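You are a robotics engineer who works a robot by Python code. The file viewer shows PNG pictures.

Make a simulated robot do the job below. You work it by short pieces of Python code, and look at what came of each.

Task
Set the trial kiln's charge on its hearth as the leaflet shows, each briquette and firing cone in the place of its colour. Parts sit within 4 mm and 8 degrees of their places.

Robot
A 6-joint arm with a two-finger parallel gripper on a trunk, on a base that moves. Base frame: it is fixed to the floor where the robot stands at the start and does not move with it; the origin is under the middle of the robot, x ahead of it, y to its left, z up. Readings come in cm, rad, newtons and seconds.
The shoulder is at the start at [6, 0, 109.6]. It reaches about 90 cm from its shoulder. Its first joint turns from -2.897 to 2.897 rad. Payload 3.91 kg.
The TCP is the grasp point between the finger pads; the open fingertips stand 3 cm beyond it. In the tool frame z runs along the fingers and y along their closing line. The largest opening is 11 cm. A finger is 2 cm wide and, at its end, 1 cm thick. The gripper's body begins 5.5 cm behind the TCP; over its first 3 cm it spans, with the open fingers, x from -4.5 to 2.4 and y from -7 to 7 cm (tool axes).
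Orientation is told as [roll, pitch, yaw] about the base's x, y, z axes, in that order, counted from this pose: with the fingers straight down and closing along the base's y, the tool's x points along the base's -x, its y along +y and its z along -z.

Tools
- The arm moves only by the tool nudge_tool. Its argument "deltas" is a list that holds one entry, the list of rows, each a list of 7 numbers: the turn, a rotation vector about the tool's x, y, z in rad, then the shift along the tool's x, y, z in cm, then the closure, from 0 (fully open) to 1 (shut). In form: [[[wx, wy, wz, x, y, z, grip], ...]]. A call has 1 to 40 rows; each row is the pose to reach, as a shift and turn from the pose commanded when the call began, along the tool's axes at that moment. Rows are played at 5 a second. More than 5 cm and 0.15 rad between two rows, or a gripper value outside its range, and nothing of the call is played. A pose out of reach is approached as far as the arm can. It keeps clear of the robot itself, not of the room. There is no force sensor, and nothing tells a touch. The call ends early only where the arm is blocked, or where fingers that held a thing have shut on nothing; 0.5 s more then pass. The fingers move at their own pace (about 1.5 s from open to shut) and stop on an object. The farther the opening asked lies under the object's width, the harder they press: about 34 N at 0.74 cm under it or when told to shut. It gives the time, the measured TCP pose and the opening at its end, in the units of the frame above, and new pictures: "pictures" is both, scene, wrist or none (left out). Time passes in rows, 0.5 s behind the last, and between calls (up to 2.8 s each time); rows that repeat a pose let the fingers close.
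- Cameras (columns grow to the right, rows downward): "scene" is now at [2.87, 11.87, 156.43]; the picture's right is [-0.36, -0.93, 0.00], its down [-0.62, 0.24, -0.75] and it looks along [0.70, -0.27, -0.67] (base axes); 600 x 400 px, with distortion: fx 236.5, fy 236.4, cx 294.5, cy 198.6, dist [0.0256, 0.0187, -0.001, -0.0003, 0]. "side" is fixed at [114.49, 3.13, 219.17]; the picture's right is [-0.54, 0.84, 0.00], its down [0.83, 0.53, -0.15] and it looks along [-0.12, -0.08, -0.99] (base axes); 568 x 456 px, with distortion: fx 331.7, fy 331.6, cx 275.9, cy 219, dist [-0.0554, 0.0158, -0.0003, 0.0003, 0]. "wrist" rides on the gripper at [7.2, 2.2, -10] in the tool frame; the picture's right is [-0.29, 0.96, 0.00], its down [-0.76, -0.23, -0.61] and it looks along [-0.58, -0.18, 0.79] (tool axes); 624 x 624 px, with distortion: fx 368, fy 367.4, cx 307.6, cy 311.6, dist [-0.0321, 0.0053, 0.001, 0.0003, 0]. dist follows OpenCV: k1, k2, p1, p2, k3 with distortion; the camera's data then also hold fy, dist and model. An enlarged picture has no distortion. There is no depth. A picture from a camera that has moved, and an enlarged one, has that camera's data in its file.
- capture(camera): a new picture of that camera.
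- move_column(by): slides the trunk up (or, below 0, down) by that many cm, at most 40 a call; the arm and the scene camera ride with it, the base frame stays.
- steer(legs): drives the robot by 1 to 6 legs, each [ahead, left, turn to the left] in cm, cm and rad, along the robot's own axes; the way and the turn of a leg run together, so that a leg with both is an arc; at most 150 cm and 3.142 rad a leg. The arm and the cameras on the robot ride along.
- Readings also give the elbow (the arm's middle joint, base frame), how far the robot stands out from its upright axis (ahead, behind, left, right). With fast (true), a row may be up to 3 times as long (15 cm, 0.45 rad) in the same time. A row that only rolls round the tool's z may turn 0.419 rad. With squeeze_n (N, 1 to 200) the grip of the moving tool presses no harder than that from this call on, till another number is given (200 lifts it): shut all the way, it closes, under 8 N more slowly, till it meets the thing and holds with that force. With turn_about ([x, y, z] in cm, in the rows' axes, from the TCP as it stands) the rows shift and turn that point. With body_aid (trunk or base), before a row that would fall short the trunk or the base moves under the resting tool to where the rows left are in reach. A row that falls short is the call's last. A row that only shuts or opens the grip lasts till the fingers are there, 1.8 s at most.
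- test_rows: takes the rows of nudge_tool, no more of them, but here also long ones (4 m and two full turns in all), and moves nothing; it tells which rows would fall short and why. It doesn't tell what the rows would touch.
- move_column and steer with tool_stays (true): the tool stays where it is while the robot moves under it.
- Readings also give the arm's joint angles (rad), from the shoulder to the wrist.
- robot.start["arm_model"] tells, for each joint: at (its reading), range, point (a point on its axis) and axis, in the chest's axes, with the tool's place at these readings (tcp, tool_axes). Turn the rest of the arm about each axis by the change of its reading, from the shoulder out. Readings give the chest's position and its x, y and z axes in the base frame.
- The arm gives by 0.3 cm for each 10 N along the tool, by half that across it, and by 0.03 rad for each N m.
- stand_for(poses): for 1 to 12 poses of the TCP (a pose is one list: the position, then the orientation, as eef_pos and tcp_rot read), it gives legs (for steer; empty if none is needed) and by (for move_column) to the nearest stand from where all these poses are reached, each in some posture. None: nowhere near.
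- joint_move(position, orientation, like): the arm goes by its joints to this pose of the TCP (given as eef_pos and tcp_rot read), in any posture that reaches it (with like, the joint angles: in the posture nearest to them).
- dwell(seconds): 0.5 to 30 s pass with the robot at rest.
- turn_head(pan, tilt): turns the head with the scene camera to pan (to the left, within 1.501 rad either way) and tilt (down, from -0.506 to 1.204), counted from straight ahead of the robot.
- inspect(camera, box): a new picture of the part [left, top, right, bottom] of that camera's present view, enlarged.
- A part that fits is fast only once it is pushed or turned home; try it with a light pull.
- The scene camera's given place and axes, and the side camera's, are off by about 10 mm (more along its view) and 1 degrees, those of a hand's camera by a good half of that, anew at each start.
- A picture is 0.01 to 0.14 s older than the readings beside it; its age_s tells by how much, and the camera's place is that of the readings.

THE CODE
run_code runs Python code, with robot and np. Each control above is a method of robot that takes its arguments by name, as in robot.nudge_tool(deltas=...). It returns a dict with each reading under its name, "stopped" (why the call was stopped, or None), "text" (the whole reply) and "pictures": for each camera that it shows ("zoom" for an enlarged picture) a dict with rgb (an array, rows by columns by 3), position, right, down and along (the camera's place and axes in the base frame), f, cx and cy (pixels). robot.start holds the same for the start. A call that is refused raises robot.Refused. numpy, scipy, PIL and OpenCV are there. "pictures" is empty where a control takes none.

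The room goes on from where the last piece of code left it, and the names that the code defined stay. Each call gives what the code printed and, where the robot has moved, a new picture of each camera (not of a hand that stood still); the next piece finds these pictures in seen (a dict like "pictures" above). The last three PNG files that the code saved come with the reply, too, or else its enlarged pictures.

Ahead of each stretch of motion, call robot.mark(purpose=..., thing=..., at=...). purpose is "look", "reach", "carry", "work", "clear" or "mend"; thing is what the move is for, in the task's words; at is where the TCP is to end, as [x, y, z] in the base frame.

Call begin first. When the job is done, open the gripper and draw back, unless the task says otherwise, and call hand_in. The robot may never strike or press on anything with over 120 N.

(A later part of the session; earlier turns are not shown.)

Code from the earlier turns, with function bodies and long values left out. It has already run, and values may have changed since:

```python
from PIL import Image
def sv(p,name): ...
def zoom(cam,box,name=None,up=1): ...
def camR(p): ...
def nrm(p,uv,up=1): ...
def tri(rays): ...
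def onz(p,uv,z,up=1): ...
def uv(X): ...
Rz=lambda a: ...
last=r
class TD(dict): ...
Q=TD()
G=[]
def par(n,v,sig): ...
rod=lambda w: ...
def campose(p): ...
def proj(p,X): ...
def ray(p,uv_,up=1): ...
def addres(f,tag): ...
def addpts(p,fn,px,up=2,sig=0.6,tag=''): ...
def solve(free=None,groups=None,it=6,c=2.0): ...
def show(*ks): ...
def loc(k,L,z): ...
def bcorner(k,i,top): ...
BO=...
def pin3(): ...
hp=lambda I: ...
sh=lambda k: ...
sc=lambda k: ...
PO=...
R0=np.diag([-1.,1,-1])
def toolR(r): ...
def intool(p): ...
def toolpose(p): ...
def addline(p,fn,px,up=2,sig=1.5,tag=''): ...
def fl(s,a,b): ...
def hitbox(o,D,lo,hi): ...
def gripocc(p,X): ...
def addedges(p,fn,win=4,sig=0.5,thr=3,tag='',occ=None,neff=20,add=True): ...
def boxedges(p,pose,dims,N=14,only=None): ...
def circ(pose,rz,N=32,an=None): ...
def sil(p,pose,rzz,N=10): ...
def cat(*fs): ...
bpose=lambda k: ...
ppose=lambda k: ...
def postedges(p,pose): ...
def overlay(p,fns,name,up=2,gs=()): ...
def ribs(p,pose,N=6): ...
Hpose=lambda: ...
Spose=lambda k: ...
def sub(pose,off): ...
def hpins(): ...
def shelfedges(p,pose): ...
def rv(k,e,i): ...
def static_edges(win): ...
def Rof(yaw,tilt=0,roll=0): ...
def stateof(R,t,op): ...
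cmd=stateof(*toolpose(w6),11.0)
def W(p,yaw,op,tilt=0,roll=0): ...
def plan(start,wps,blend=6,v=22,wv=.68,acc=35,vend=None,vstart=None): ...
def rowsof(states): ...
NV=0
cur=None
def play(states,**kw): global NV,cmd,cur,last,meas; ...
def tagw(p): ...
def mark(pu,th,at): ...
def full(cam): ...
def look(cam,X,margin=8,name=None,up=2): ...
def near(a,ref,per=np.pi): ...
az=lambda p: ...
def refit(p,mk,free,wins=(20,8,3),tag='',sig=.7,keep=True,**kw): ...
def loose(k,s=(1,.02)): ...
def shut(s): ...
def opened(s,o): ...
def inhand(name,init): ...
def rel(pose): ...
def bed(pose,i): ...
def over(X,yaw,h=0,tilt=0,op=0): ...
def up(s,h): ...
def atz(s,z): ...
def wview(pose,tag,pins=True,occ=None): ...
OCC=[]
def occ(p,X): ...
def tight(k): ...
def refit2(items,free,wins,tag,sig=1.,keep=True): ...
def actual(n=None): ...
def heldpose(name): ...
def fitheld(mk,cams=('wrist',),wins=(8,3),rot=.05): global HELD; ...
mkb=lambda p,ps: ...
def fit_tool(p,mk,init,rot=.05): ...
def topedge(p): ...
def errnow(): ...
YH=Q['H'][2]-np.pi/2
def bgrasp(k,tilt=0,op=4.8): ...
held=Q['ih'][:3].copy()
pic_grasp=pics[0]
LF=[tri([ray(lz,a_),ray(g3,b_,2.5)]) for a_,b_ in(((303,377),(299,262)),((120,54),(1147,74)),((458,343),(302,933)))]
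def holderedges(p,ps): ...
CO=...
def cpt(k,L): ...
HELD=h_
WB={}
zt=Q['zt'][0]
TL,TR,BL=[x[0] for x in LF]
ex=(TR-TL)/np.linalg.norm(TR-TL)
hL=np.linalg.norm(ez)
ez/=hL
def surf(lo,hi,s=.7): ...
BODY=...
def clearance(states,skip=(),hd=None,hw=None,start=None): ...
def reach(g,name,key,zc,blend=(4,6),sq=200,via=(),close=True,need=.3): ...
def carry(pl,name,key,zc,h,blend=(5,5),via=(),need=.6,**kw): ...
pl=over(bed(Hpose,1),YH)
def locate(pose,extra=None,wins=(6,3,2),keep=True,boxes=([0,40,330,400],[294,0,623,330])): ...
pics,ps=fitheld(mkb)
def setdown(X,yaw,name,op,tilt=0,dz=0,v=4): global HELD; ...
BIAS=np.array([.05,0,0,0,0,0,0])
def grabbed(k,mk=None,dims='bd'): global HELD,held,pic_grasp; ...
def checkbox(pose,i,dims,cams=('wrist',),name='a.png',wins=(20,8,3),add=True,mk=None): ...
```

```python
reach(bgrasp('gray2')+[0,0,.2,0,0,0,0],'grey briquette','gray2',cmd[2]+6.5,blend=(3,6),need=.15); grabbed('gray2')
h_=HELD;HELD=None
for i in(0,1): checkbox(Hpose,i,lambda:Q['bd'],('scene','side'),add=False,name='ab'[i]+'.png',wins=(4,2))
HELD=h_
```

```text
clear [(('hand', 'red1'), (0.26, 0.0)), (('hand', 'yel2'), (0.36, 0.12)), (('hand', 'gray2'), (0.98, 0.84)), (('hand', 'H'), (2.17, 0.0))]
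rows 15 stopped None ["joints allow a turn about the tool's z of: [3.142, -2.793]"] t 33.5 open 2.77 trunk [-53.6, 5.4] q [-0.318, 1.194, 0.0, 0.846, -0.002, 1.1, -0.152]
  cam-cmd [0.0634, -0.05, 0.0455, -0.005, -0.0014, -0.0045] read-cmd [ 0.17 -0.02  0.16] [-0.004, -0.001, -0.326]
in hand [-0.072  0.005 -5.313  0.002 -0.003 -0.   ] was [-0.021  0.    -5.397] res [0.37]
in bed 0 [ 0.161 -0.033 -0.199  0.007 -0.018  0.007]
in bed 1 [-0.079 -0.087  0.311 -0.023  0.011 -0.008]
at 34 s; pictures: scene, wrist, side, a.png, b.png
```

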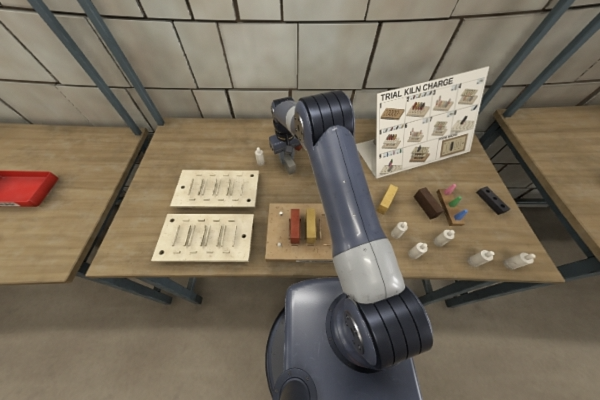

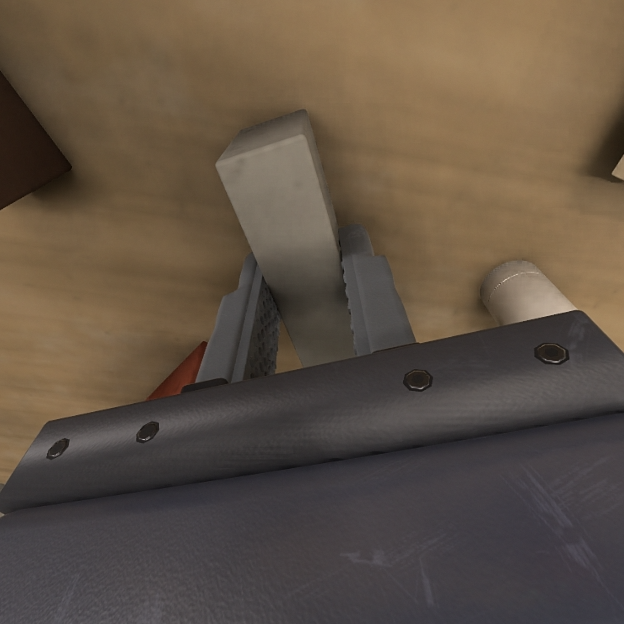

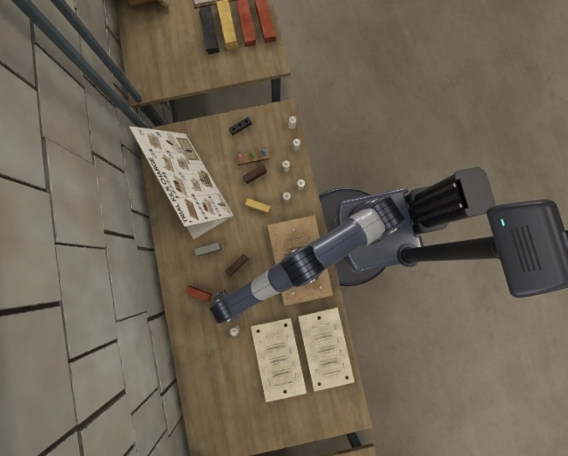

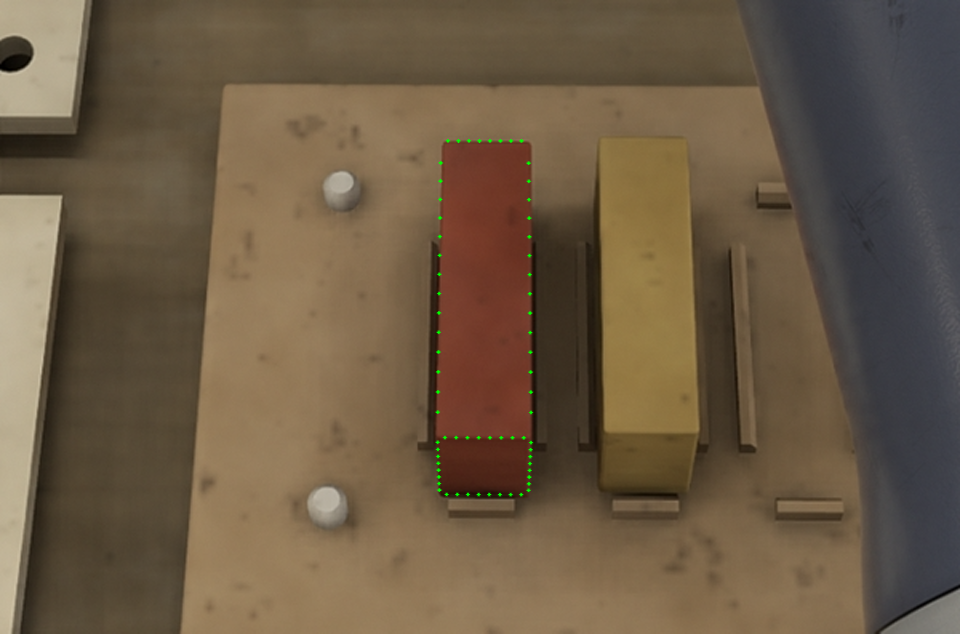

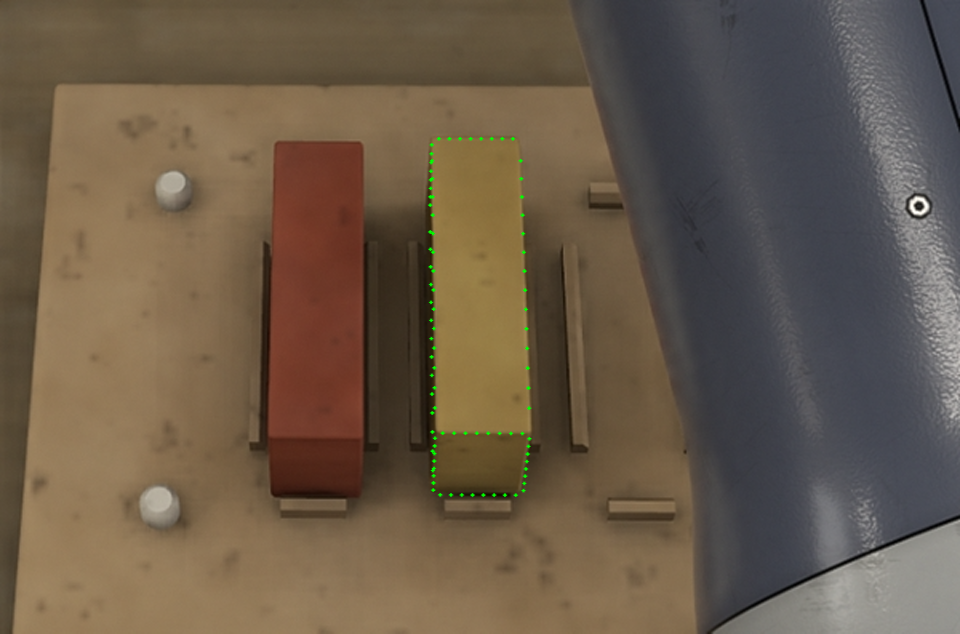

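```python
for i in range(NV+1): tight('v_%d'%i)
solve(free=[k for k in Q if k not in('ih','it','ck')],it=3); show('wrist','zt','H','bd','rb','ab','hd')
YH=Q['H'][2]-np.pi/2; BIAS=np.zeros(7)
pl=over(bed(Hpose,2),YH)
carry(pl,'grey briquette','gray2',pl[2]+8,1.3,blend=(6,4))
pp=locate(Hpose,lambda p:hpins())
def slip(mk=None):
    pics,ps=fitheld(mk or mkb,wins=(5,3),rot=.004); d=Q['ih'][:3]-held
    Image.fromarray(np.hstack([pic_grasp['rgb'],overlay(pics[0],[(mk or mkb)(pics[0],ps)],None,1)])).save('c.png'); return np.abs(d).max()
assert slip()<.2
def setdown(X,yaw,name,op,tilt=0,dz=0,v=4,gain=.7):
    global HELD
    pl=over(X,yaw,dz,tilt); d=pl-actual(); d[6]=0; d[:2]*=gain; d[3:6]*=.4
    mark('carry',name,pl); play(plan(cmd,[cmd+d],v=v))
    assert last['stopped'] is None and abs((meas[2]+last['eef_pos'][2])/2-pl[2])<.33
    mark('clear',name,pl); play([opened(cmd,op)]); HELD=None
setdown(bed(Hpose,2),YH,'grey briquette',3.5,dz=.02)
WB['gray2']=(Rz(YH),bed(Hpose,2),WB['gray2'][2]); OCC.append(WB['gray2'])
pp=locate(Hpose,lambda p:hpins()); checkbox(Hpose,2,lambda:Q['bd'],add=False,wins=(12,6,3))
```

```text
wrist [-0.0634, 0.3246, -0.2405, 0.005, 0.0005, -0.0027] +- [0.0171, 0.0412, 0.0939, 0.0009, 0.001, 0.0009]
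zt [81.7863] +- [0.1045]
H [107.5353, 9.1307, 0.7746] +- [0.0366, 0.0457, 0.0011]
bd [9.9442, 2.7539, 4.6535] +- [0.0113, 0.0051, 0.0091]
rb [5.0068, 3.5022, 0.9976, 1.4885, 5.1365, 0.5237, 0.3111, 0.6817, 0.3763] +- [0.0051, 0.0041, 0.0034, 0.003, 0.0059, 0.0035, 0.0029, 0.007, 0.0085]
ab [12.2261, 5.5087] +- [0.0122, 0.0067]
hd [32.5, 19.7, 2.9835, 0.9318] +- [1.0, 1.0, 0.0164, 0.0105]
clear [(('hand', 'yel2'), (1.2, 0.91)), (('part', 'H'), (1.3, 0.98)), (('part', 'yel2'), (2.09, 0.82)), (('hand', 'H'), (3.61, 0.98))]
rows 14 stopped None ["joints allow a turn about the tool's z of: [2.793, -3.142]"] t 37.2 open 2.77 trunk [-53.6, 5.4] q [-0.197, 0.517, 0.0, 2.112, 0.002, 0.51, 0.195]
  cam-cmd [0.1909, -0.0451, 0.0678, 0.0006, 0.0018, 0.0009] read-cmd [ 0.03 -0.03  0.03] [0.002, -0.002, -0.794]
loc [-0.047  0.071 -0.031  0.     0.     0.   ] [(12, 0.12), (47, 0.16), (25, 0.15)] act-cmd [0.144 0.026 0.037 0.001 0.002 0.001]
in hand [-0.083  0.031 -5.262  0.005 -0.002 -0.   ] was [-0.072  0.    -5.313] res [0.45]
rows 3 stopped None ["joints allow a turn about the tool's z of: [2.793, -3.142]"] t 38.2 open 2.77 trunk [-53.6, 5.4] q [-0.194, 0.557, 0.0, 2.115, 0.0, 0.468, 0.194]
  cam-cmd [-0.0251, -0.0355, 0.158, 0.0011, 0.0011, 0.0001] read-cmd [-0.05 -0.03  0.3 ] [0.0, -0.002, -0.794]
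rows 1 stopped None ["joints allow a turn about the tool's z of: [2.793, -3.142]"] t 39.0 open 3.45 trunk [-53.6, 5.4] q [-0.192, 0.559, 0.0, 2.117, 0.003, 0.464, 0.188]
  cam-cmd [0.024, 0.0404, 0.1072, 0.0007, 0.0014, 0.0015] read-cmd [-0.08 -0.02  0.12] [0.0, -0.001, -0.794]
loc [ 0.008 -0.045 -0.062  0.001  0.     0.001] [(12, 0.12), (47, 0.18), (19, 0.36)] act-cmd [ 0.032 -0.004  0.045  0.001  0.001  0.002]
in bed 2 [ 0.009  0.043  0.207  0.017 -0.006 -0.001]
at 39 s; pictures: scene, wrist, side, c.png, a.png
```

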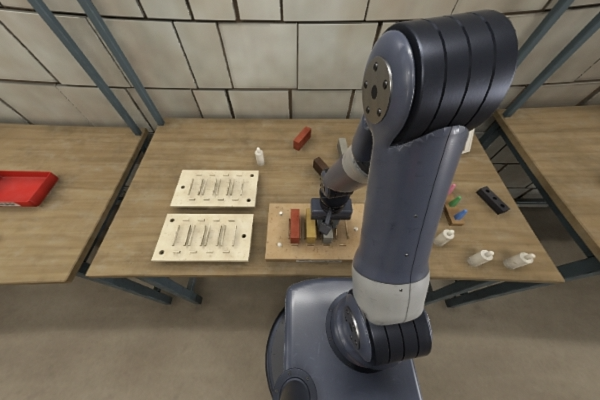

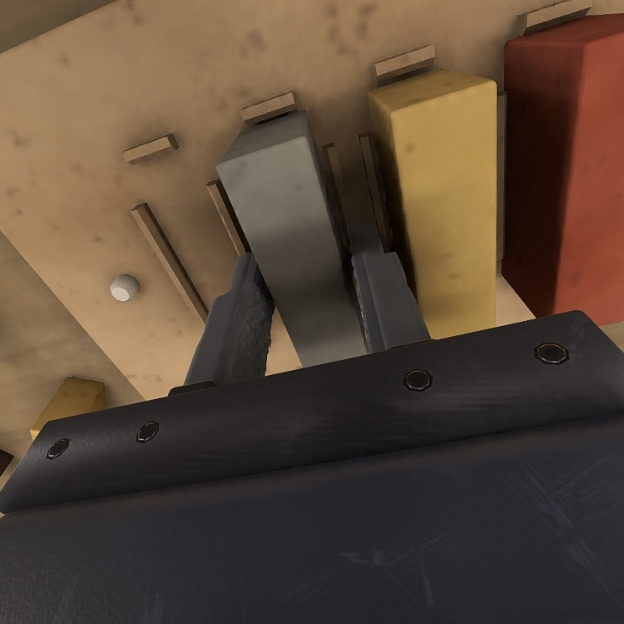

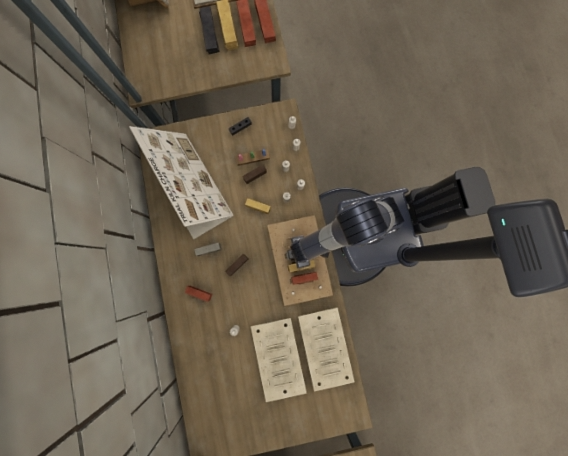

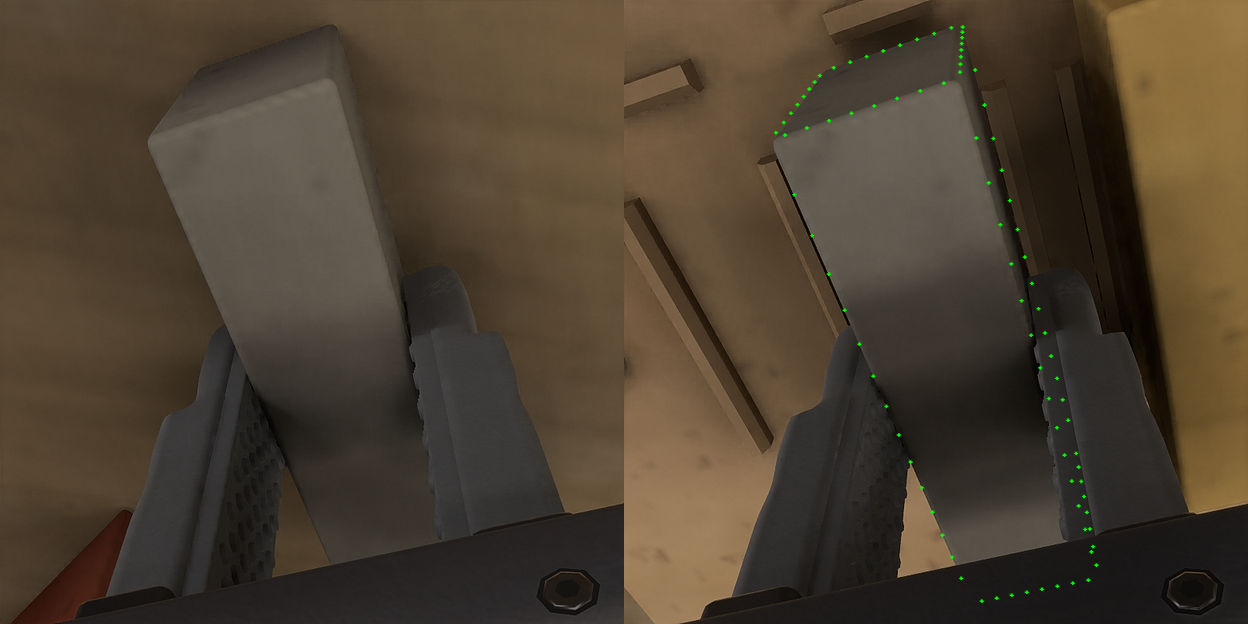

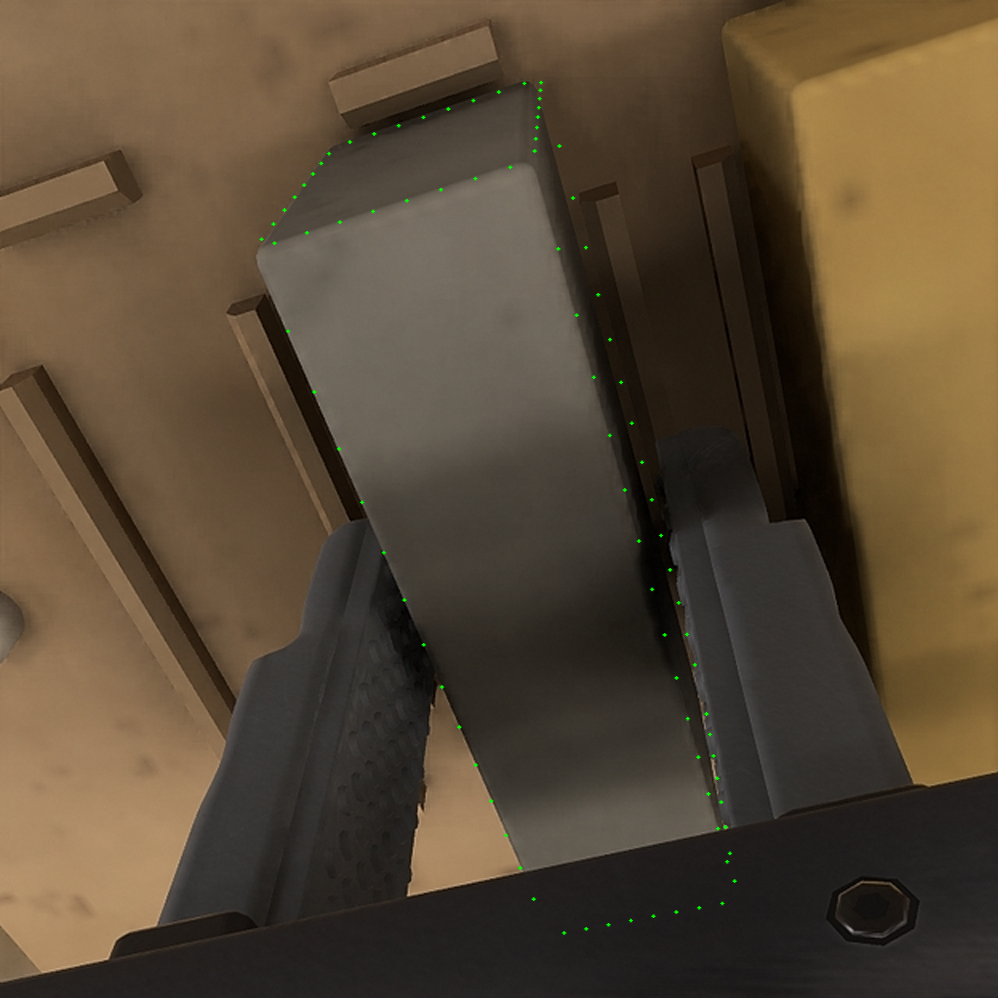

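```python
def bgrasp(k,tilt=0,op=4.8):
    yaw=near(Q[k][2],az(Q[k])); return W([*Q[k][:2],Q['zt'][0]+Q['bd'][2]+.75],yaw,op,tilt)
reach(bgrasp('brown2'),'brown briquette','brown2',cmd[2]+6.5,blend=(3,6),need=.15); grabbed('brown2')
assert 2.6<last['opening']<2.9
pl=over(bed(Hpose,3),YH)
carry(pl,'brown briquette','brown2',pl[2]+8,1.3,blend=(6,4))
pp=locate(Hpose,lambda p:hpins())
assert slip()<.2
overlay(pp[0],[ribs(pp[0],Hpose),hpins()],'a.png',1.5);
```

```text
clear [(('hand', 'gray2'), (0.26, 0.0)), (('hand', 'yel2'), (0.47, 0.0)), (('hand', 'brown2'), (0.99, 0.83)), (('hand', 'H'), (2.47, 0.0))]
rows 13 stopped None ["joints allow a turn about the tool's z of: [3.491, -2.443]"] t 43.2 open 2.75 trunk [-53.6, 5.4] q [-0.093, 1.023, 0.0, 1.218, 0.0, 0.902, -0.468]
  cam-cmd [0.1912, 0.0327, 0.0408, -0.0004, -0.0021, 0.002] read-cmd [-0.1   0.06  0.18] [0.002, 0.004, -0.235]
in hand [-0.162 -0.004 -5.336  0.     0.007 -0.001] was [-0.167  0.    -5.444] res [0.42]
clear [(('hand', 'gray2'), (1.23, 0.88)), (('part', 'H'), (1.3, 0.98)), (('part', 'gray2'), (2.19, 0.81)), (('part', 'hpin0'), (2.55, 0.98))]
rows 13 stopped None ["joints allow a turn about the tool's z of: [2.967, -2.967]"] t 46.2 open 2.75 trunk [-53.6, 5.4] q [-0.026, 0.508, 0.0, 2.129, -0.002, 0.508, 0.03]
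  cam-cmd [-0.0515, 0.1149, 0.0328, -0.0001, -0.0037, -0.0025] read-cmd [-0.07  0.15  0.04] [-0.003, 0.005, -0.795]
loc [-0.032  0.037  0.006  0.001 -0.    -0.001] [(12, 0.47), (9, 0.09), (26, 0.21)] act-cmd [-0.084  0.152  0.039 -0.001 -0.004 -0.002]
in hand [-0.157 -0.008 -5.392  0.002 -0.003 -0.   ] was [-0.162  0.    -5.336] res [0.44]
at 46 s; pictures: scene, wrist, side, c.png, a.png
```

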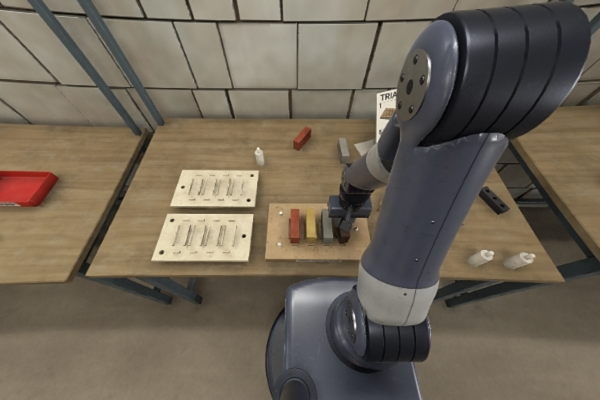

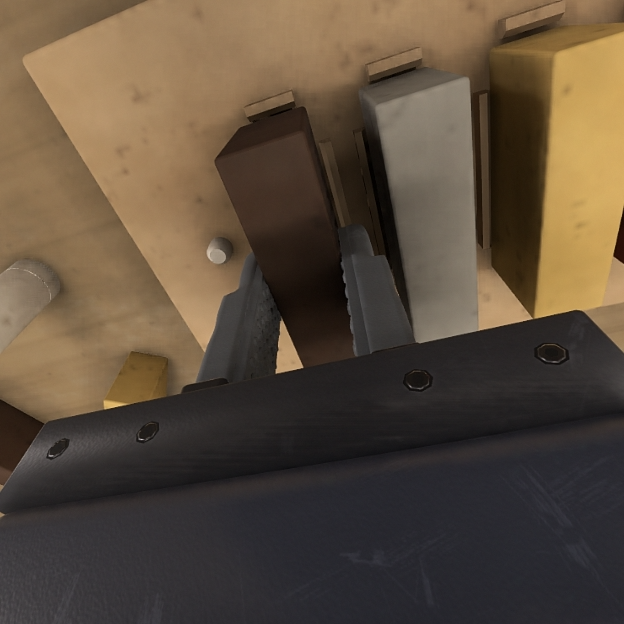

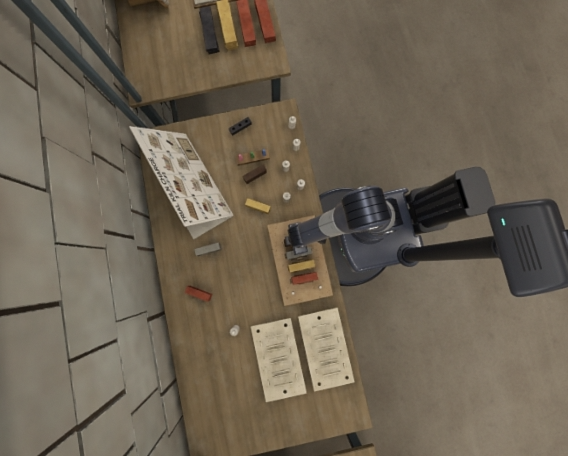

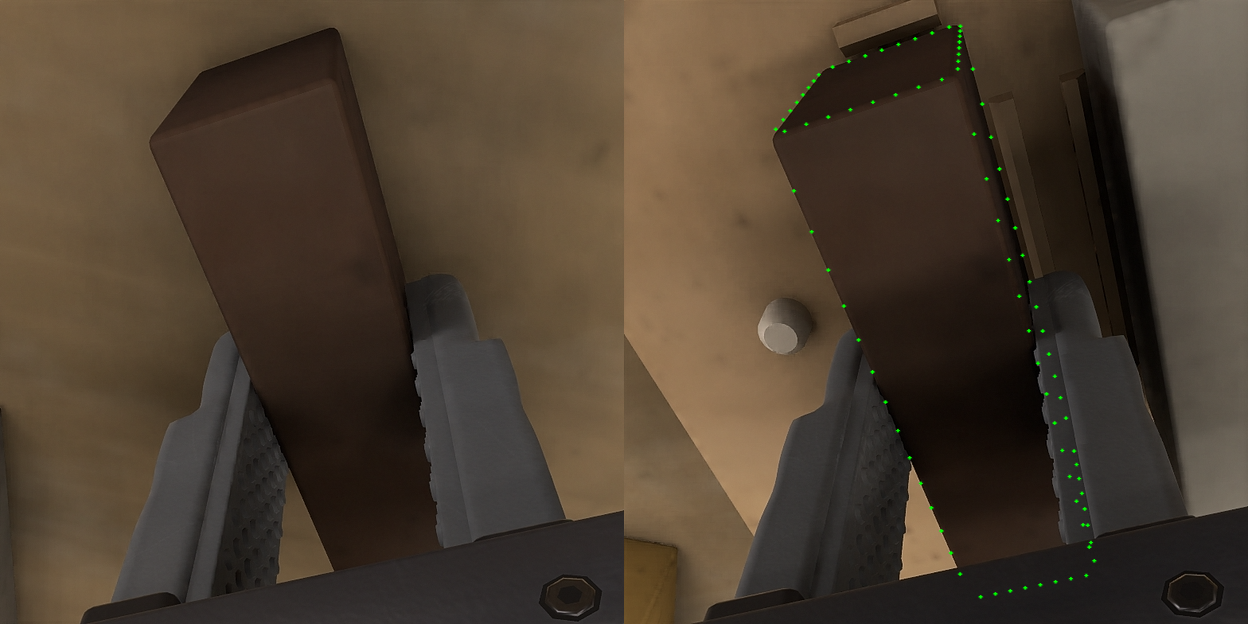

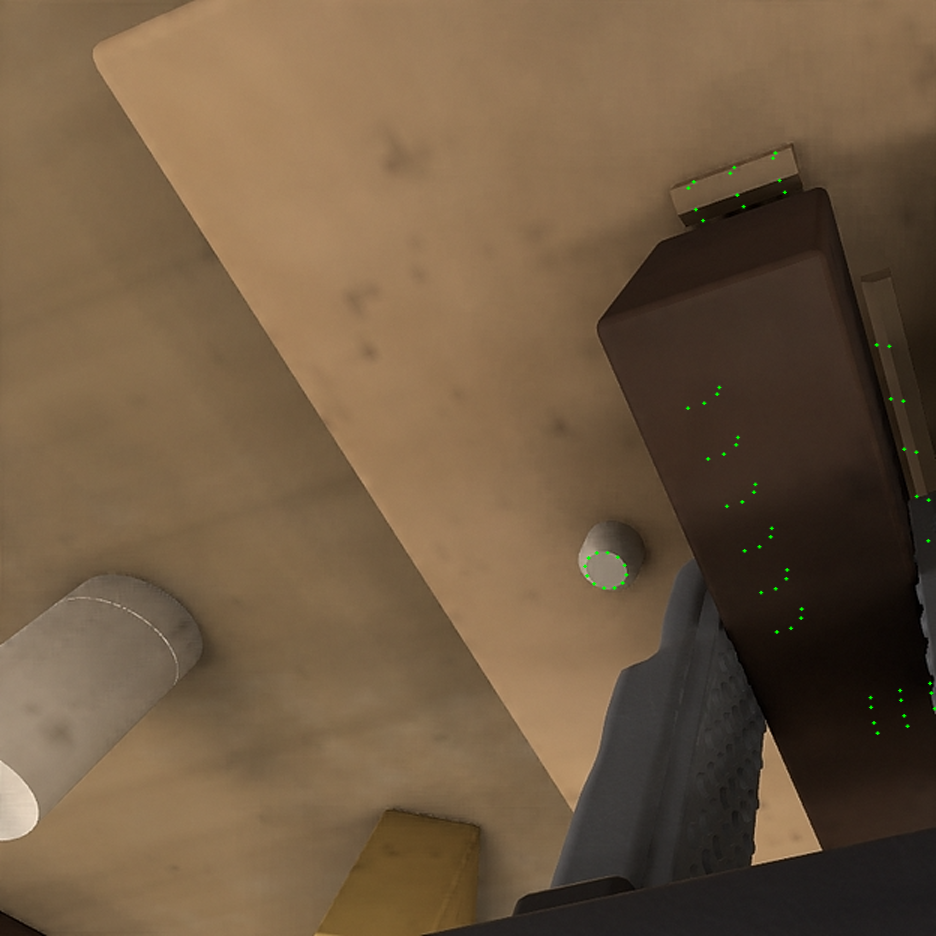

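```python
held[2]=-5.39
setdown(bed(Hpose,3),YH,'brown briquette',3.5,dz=.04)
WB['brown2']=(Rz(YH),bed(Hpose,3),WB['brown2'][2]); OCC.append(WB['brown2'])
pp=locate(Hpose,lambda p:hpins()); checkbox(Hpose,3,lambda:Q['bd'],add=False,wins=(12,6,3))
assert np.abs(Q['ck'][:2]).max()<.25
mkp=lambda p,ps:postedges(p,ps)
def pgrasp(k,yaw,op=5.): return W([*Q[k][:2],Q['zt'][0]+6.0],yaw,op)
def pgrabbed(k):
    global held,HELD,pic_grasp
    held=rel(ppose(k)); held[1]=0; HELD=np.array([3,3,6.15]); pics,ps=fitheld(mkp,wins=(15,6,3),rot=.02); held=Q['ih'][:3].copy(); pic_grasp=pics[0]; overlay(pics[0],[mkp(pics[0],ps)],'b.png',1.3)
reach(pgrasp('p5',YH-.35),'post','p5',cmd[2]+6.5,blend=(3,4),need=.15); pgrabbed('p5')
```

```text
rows 3 stopped None ["joints allow a turn about the tool's z of: [2.967, -2.967]"] t 47.6 open 2.75 trunk [-53.6, 5.4] q [-0.023, 0.548, 0.0, 2.131, 0.0, 0.461, 0.024]
  cam-cmd [-0.0886, -0.0638, 0.102, -0.0, -0.0001, -0.0015] read-cmd [-0.2   0.08  0.14] [0.0, -0.001, -0.797]
rows 1 stopped None ["joints allow a turn about the tool's z of: [2.967, -2.967]"] t 48.4 open 3.43 trunk [-53.6, 5.4] q [-0.021, 0.553, 0.0, 2.126, 0.002, 0.464, 0.023]
  cam-cmd [-0.0519, -0.1047, 0.0612, -0.0013, -0.0028, -0.0009] read-cmd [-0.05  0.11  0.18] [0.001, 0.001, -0.799]
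loc [ 0.033  0.114 -0.051  0.    -0.    -0.001] [(12, 0.26), (9, 0.04), (16, 0.1)] act-cmd [-0.019  0.009  0.011 -0.002 -0.003 -0.001]
in bed 3 [ 0.01   0.033  0.17   0.01  -0.007  0.001]
clear [(('hand', 'brown2'), (0.32, 0.14)), (('hand', 'gray2'), (0.49, 0.0)), (('hand', 'p5'), (0.71, 0.98)), (('hand', 'p5pin'), (1.46, 0.68))]
rows 12 stopped None ["joints allow a turn about the tool's z of: [3.142, -2.793]"] t 51.7 open 2.9 trunk [-53.6, 5.4] q [0.56, 0.689, 0.0, 1.976, 0.003, 0.482, -0.211]
  cam-cmd [0.0721, -0.0686, 0.0968, -0.001, -0.0044, 0.0025] read-cmd [-0.05  0.01 -0.01] [0.002, 0.004, -1.146]
in hand [-0.117 -0.04  -6.031 -0.004 -0.001 -0.   ] was [-0.065  0.    -6.097] res [0.2]
at 52 s; pictures: scene, wrist, side, a.png, b.png
```

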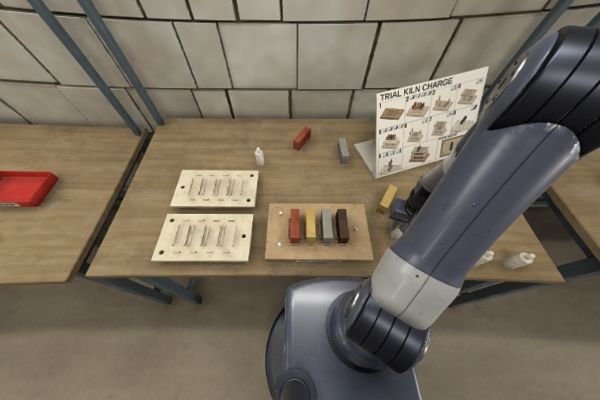

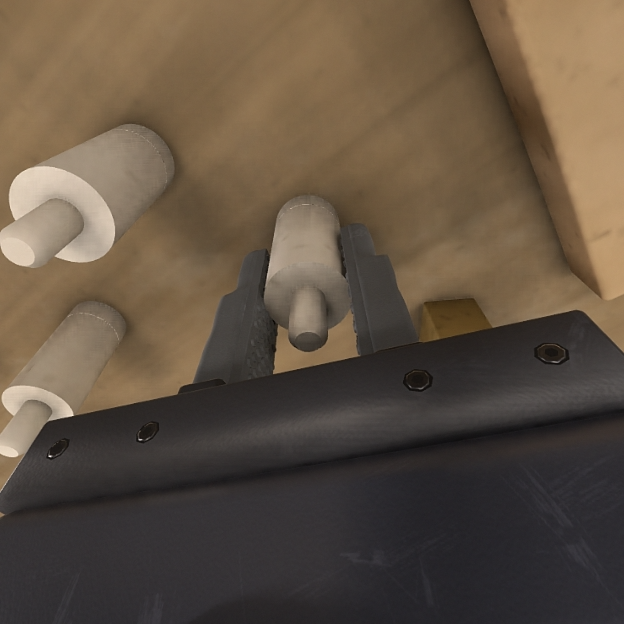

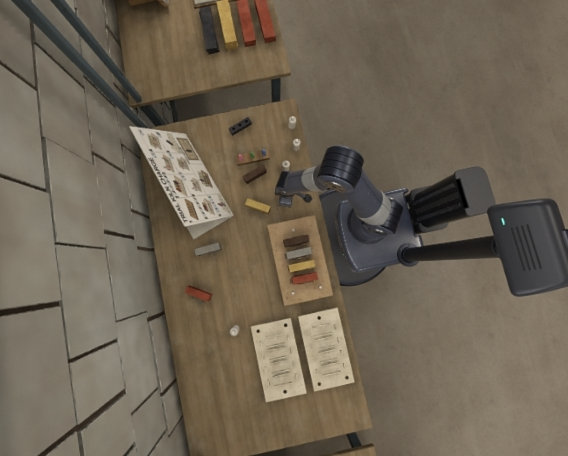

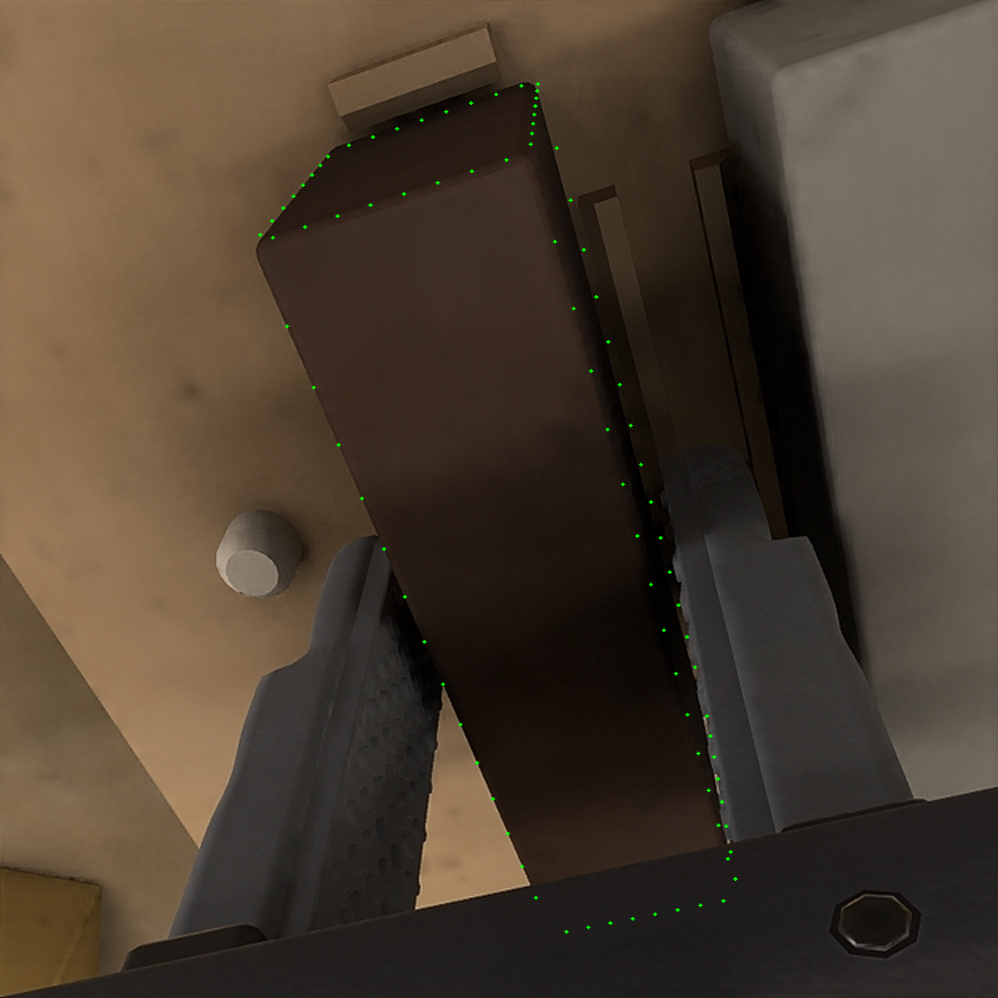

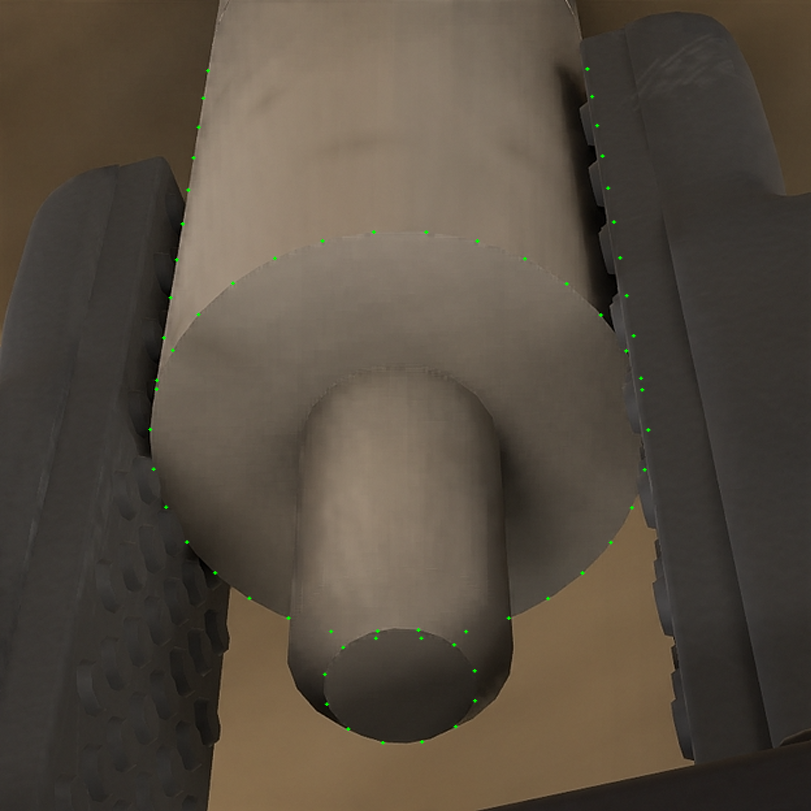

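```python
def postedges2(p,pose):
    R,t=pose(); o=(campose(p)[1]-t)@R; a0=np.arctan2(o[1],o[0])
    return cat(postedges(p,pose),circ(pose,lambda:(Q['pd'][0],0),an=a0+np.linspace(-1.2,1.2,14)))
mkp=postedges2
pics,ps=fitheld(mkp,wins=(6,3),rot=.02); held=Q['ih'][:3].copy(); pic_grasp=pics[0]
par('ho',[16.5,16.5,10,10],.3)
def houtline():
    s=np.linspace(-.95,.95,40)[:,None]
    def fn():
        a,b,c,d=Q['ho'];R,t=Hpose()
        L=np.r_[[a,0,-.04]+s*[0,10,0],[-b,0,-.04]+s*[0,10,0],[0,c,-.04]+s*[16.5,0,0],[0,-d,-.04]+s*[16.5,0,0]]; T=np.repeat([[0,1.,0],[0,1,0],[1,0,0],[1,0,0]],40,0)
        return L@R.T+t,T@R.T
    return fn
prev=[]
for g in G:
    if 'p' in g and 'wrist' in g['p']['offs'] and g['tag'][0]=='e' and g['tag'][1:].isdigit() and not any(g['p'] is q for q in prev): prev.append(g['p'])
h_=HELD;HELD=None
gs=refit2([(p,lambda p:houtline()) for p in prev],['ho'],(8,3),'e outline'); show('ho'); print([float(np.median(np.abs(g['f']())).round(2)) for g in gs]); HELD=h_
def pinpos(pose,i): R,t=pose(); return t+R@pin3()[i]
pl=over(pinpos(Hpose,0),YH)
carry(pl,'post','p5',pl[2]+4.5,2.0,blend=(4,2.5))
hx=lambda p:cat(hpins(),houtline())
pp=locate(Hpose,hx); print(slip(mkp))
overlay(pp[0],[ribs(pp[0],Hpose),hx(0)],'a.png',1.5);
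```

```text
in hand [-0.103 -0.046 -6.033 -0.004 -0.003  0.   ] was [-0.117 -0.04  -6.031] res [0.15]
ho [16.415, 16.3729, 9.9598, 10.0] +- [0.0039, 0.0038, 0.004, 0.3]
[1.15, 0.17, 0.48, 0.54, 0.42, 0.96, 0.19, 0.4, 0.43, 0.46]
clear [(('hand', 'brown2'), (0.9, 0.97)), (('part', 'hpin0'), (1.06, 0.97)), (('part', 'brown2'), (1.82, 0.97)), (('part', 'H'), (2.0, 0.97))]
rows 9 stopped None ["joints allow a turn about the tool's z of: [3.142, -2.793]"] t 53.8 open 2.88 trunk [-53.6, 5.4] q [0.136, 0.469, 0.0, 2.117, -0.002, 0.552, -0.134]
  cam-cmd [0.0206, -0.2023, -0.1515, 0.002, 0.0025, -0.0017] read-cmd [ 0.09 -0.02 -0.06] [-0.001, -0.002, -0.795]
loc [ 0.087  0.133 -0.012  0.001 -0.001 -0.001] [(22, 0.09), (31, 0.75)] act-cmd [ 0.107 -0.069 -0.163  0.001  0.002 -0.   ]
in hand [-0.107 -0.041 -6.064 -0.003 -0.002 -0.   ] was [-0.103 -0.046 -6.033] res [0.17]
0.031162176878827275
at 54 s; pictures: scene, wrist, side, c.png, a.png
```

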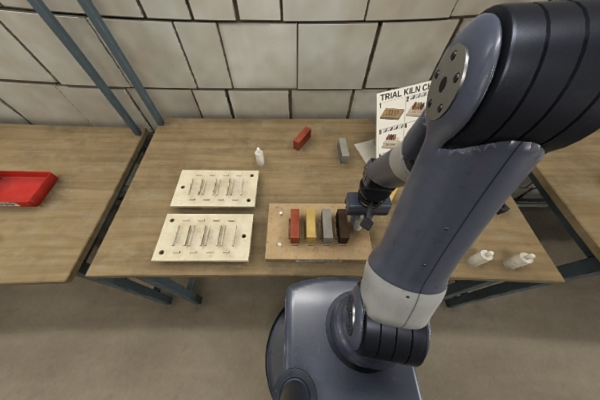

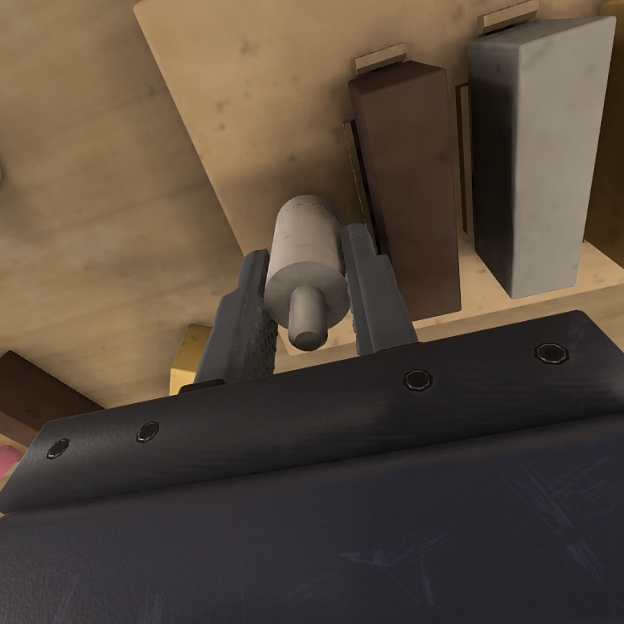

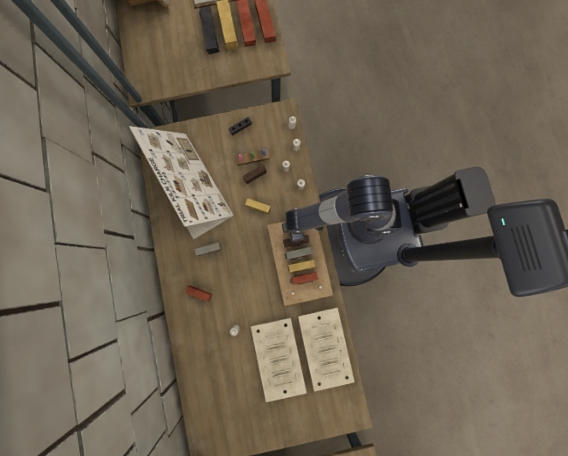

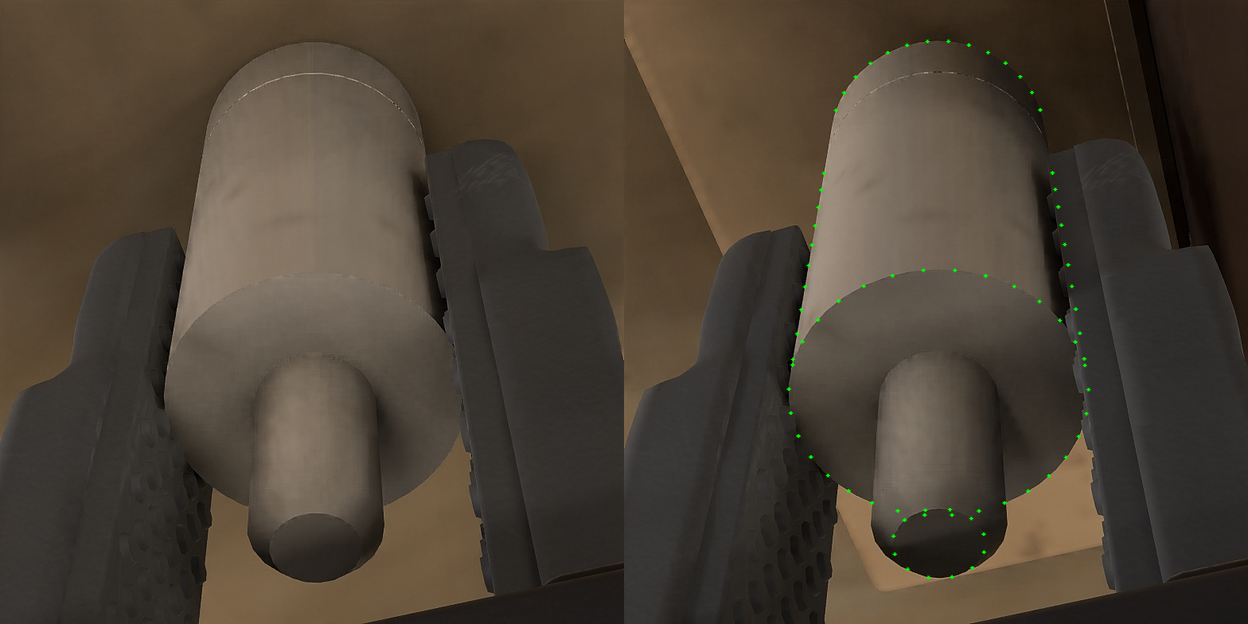

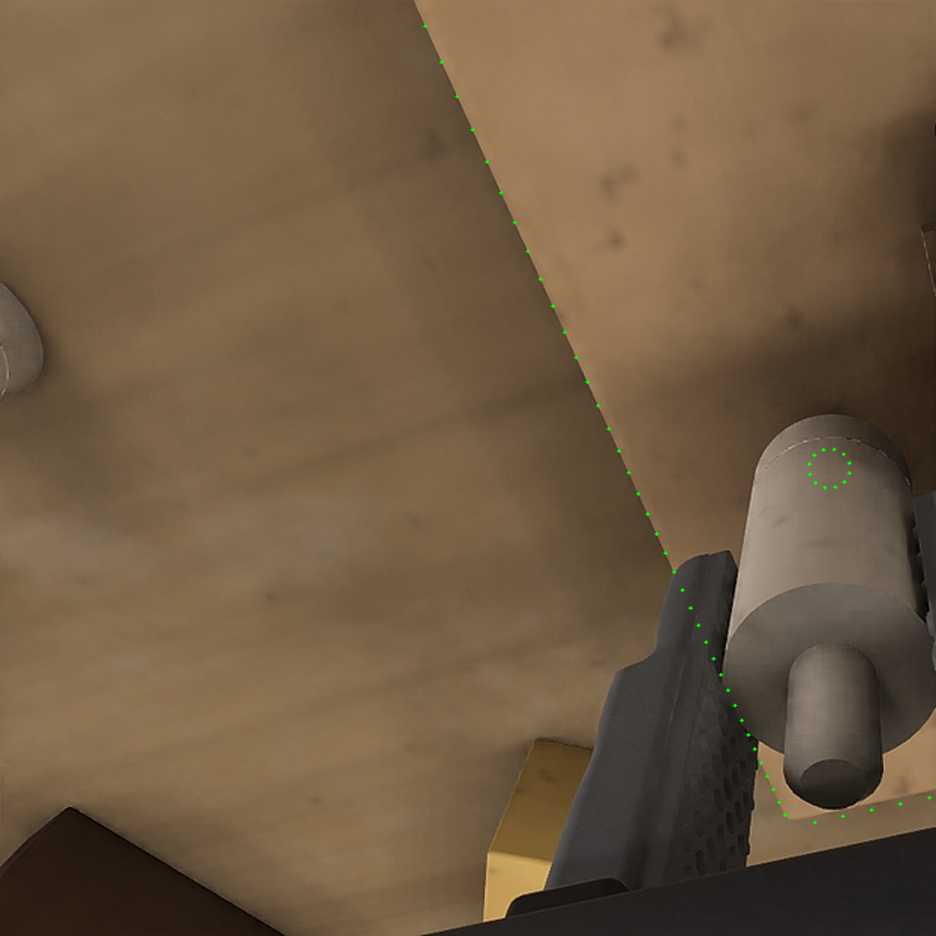

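```python
def drop(tag): G[:]=[g for g in G if g['tag']!=tag]
drop('e%d'%NV); drop('e outline'); Q['ho'][3]=9.9
pp=locate(Hpose,hx,keep=False)
held=np.array([-.105,-.04,-6.06])
pl=over(pinpos(Hpose,0),YH); d=pl-actual(); d[6]=0; d[:2]*=.7; d[3:6]*=.4; d[2]=pl[2]-.3-cmd[2]
mark('work','post',pl); play(plan(cmd,[cmd+d],v=3))
pp=locate(Hpose,hx,keep=False); slip(mkp)
def basepos(pose,name='ih'): R,t=pose(); return (heldpose(name)()[1]-t)@R
print('post base on hearth',basepos(Hpose)-pin3()[0])
```

```text
loc [ 0.072  0.134  0.02  -0.002 -0.005 -0.   ] [(27, 0.43), (15, 0.18), (28, 0.23)] act-cmd [ 0.093 -0.068 -0.131  0.002  0.007  0.001]
rows 5 stopped None ["joints allow a turn about the tool's z of: [3.142, -2.793]"] t 55.1 open 2.88 trunk [-53.6, 5.4] q [0.14, 0.534, 0.0, 2.119, 0.005, 0.49, -0.143]
  cam-cmd [0.1065, -0.111, 0.2874, 0.0006, 0.0004, 0.0024] read-cmd [0.07 0.06 0.4 ] [0.002, 0.003, -0.794]
loc [ 0.012  0.06  -0.04   0.001 -0.001  0.   ] [(22, 0.1), (21, 0.28)] act-cmd [ 0.119 -0.051  0.247  0.001  0.     0.004]
in hand [-0.108 -0.039 -6.063 -0.003 -0.001  0.   ] was [-0.105 -0.04  -6.06 ] res [0.13]
post base on hearth [ 0.06  -0.022 -0.055]
at 55 s; pictures: scene, wrist, side, c.png
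```

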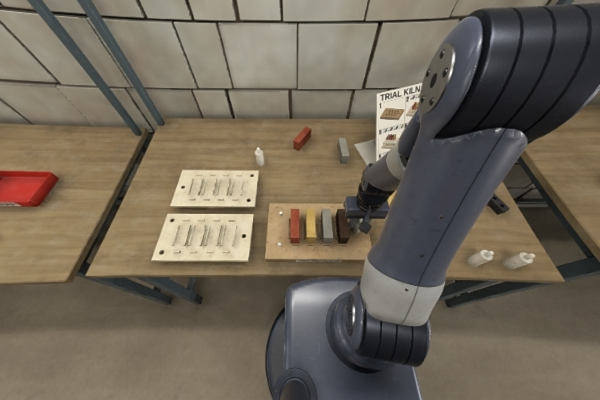

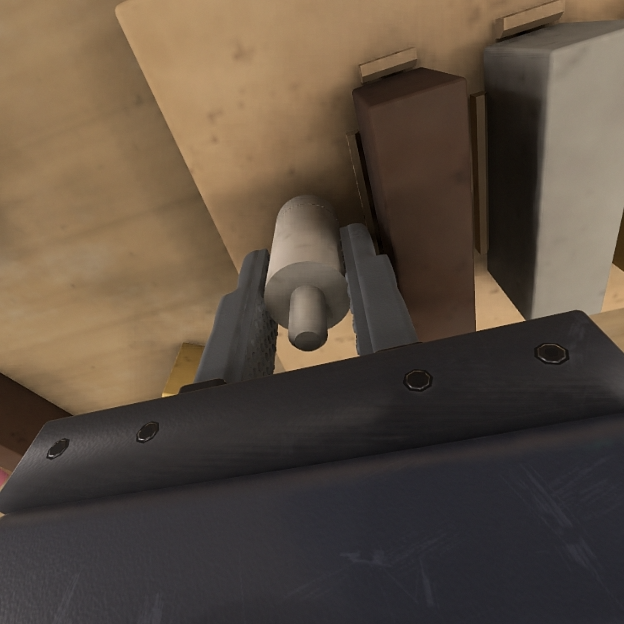

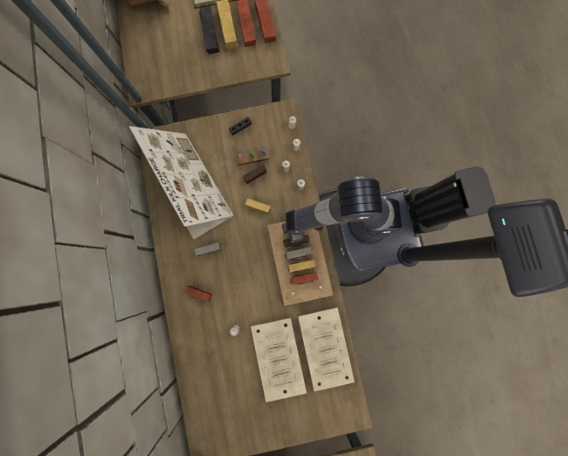

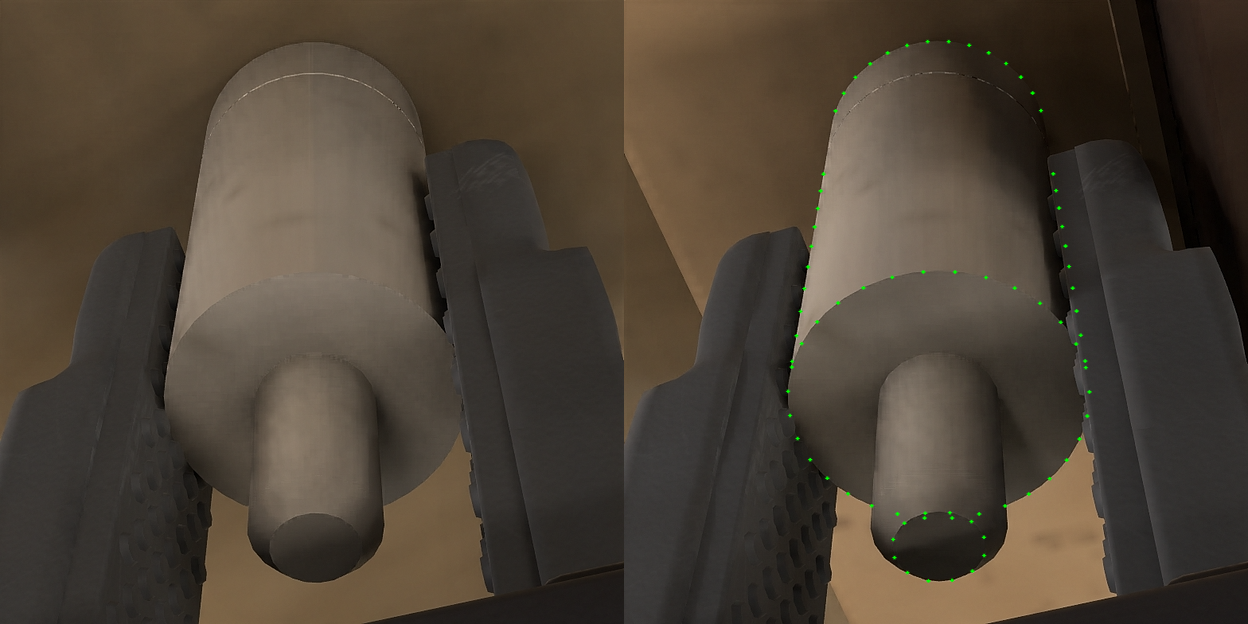

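```python
mark('work','post',up(pl,.3)); play([up(cmd,.3),up(cmd,.62)])
pp=locate(Hpose,hx,keep=False); slip(mkp); print('post base on hearth',basepos(Hpose)-pin3()[0])
```

```text
rows 2 stopped None ["joints allow a turn about the tool's z of: [3.142, -2.793]"] t 56.1 open 2.88 trunk [-53.6, 5.4] q [0.136, 0.524, 0.0, 2.121, -0.005, 0.501, -0.131]
  cam-cmd [0.0132, -0.0252, -0.0715, 0.0014, -0.0025, -0.003] read-cmd [-0.01  0.13 -0.03] [-0.004, 0.004, -0.796]
loc [ 0.036  0.002 -0.038  0.001 -0.001 -0.   ] [(21, 0.09), (22, 0.33)] act-cmd [ 0.049 -0.023 -0.11   0.001 -0.002 -0.002]
in hand [-0.108 -0.038 -6.06  -0.003 -0.002  0.   ] was [-0.105 -0.04  -6.06 ] res [0.15]
post base on hearth [-0.003  0.063  0.21 ]
at 56 s; pictures: scene, wrist, side, c.png
```

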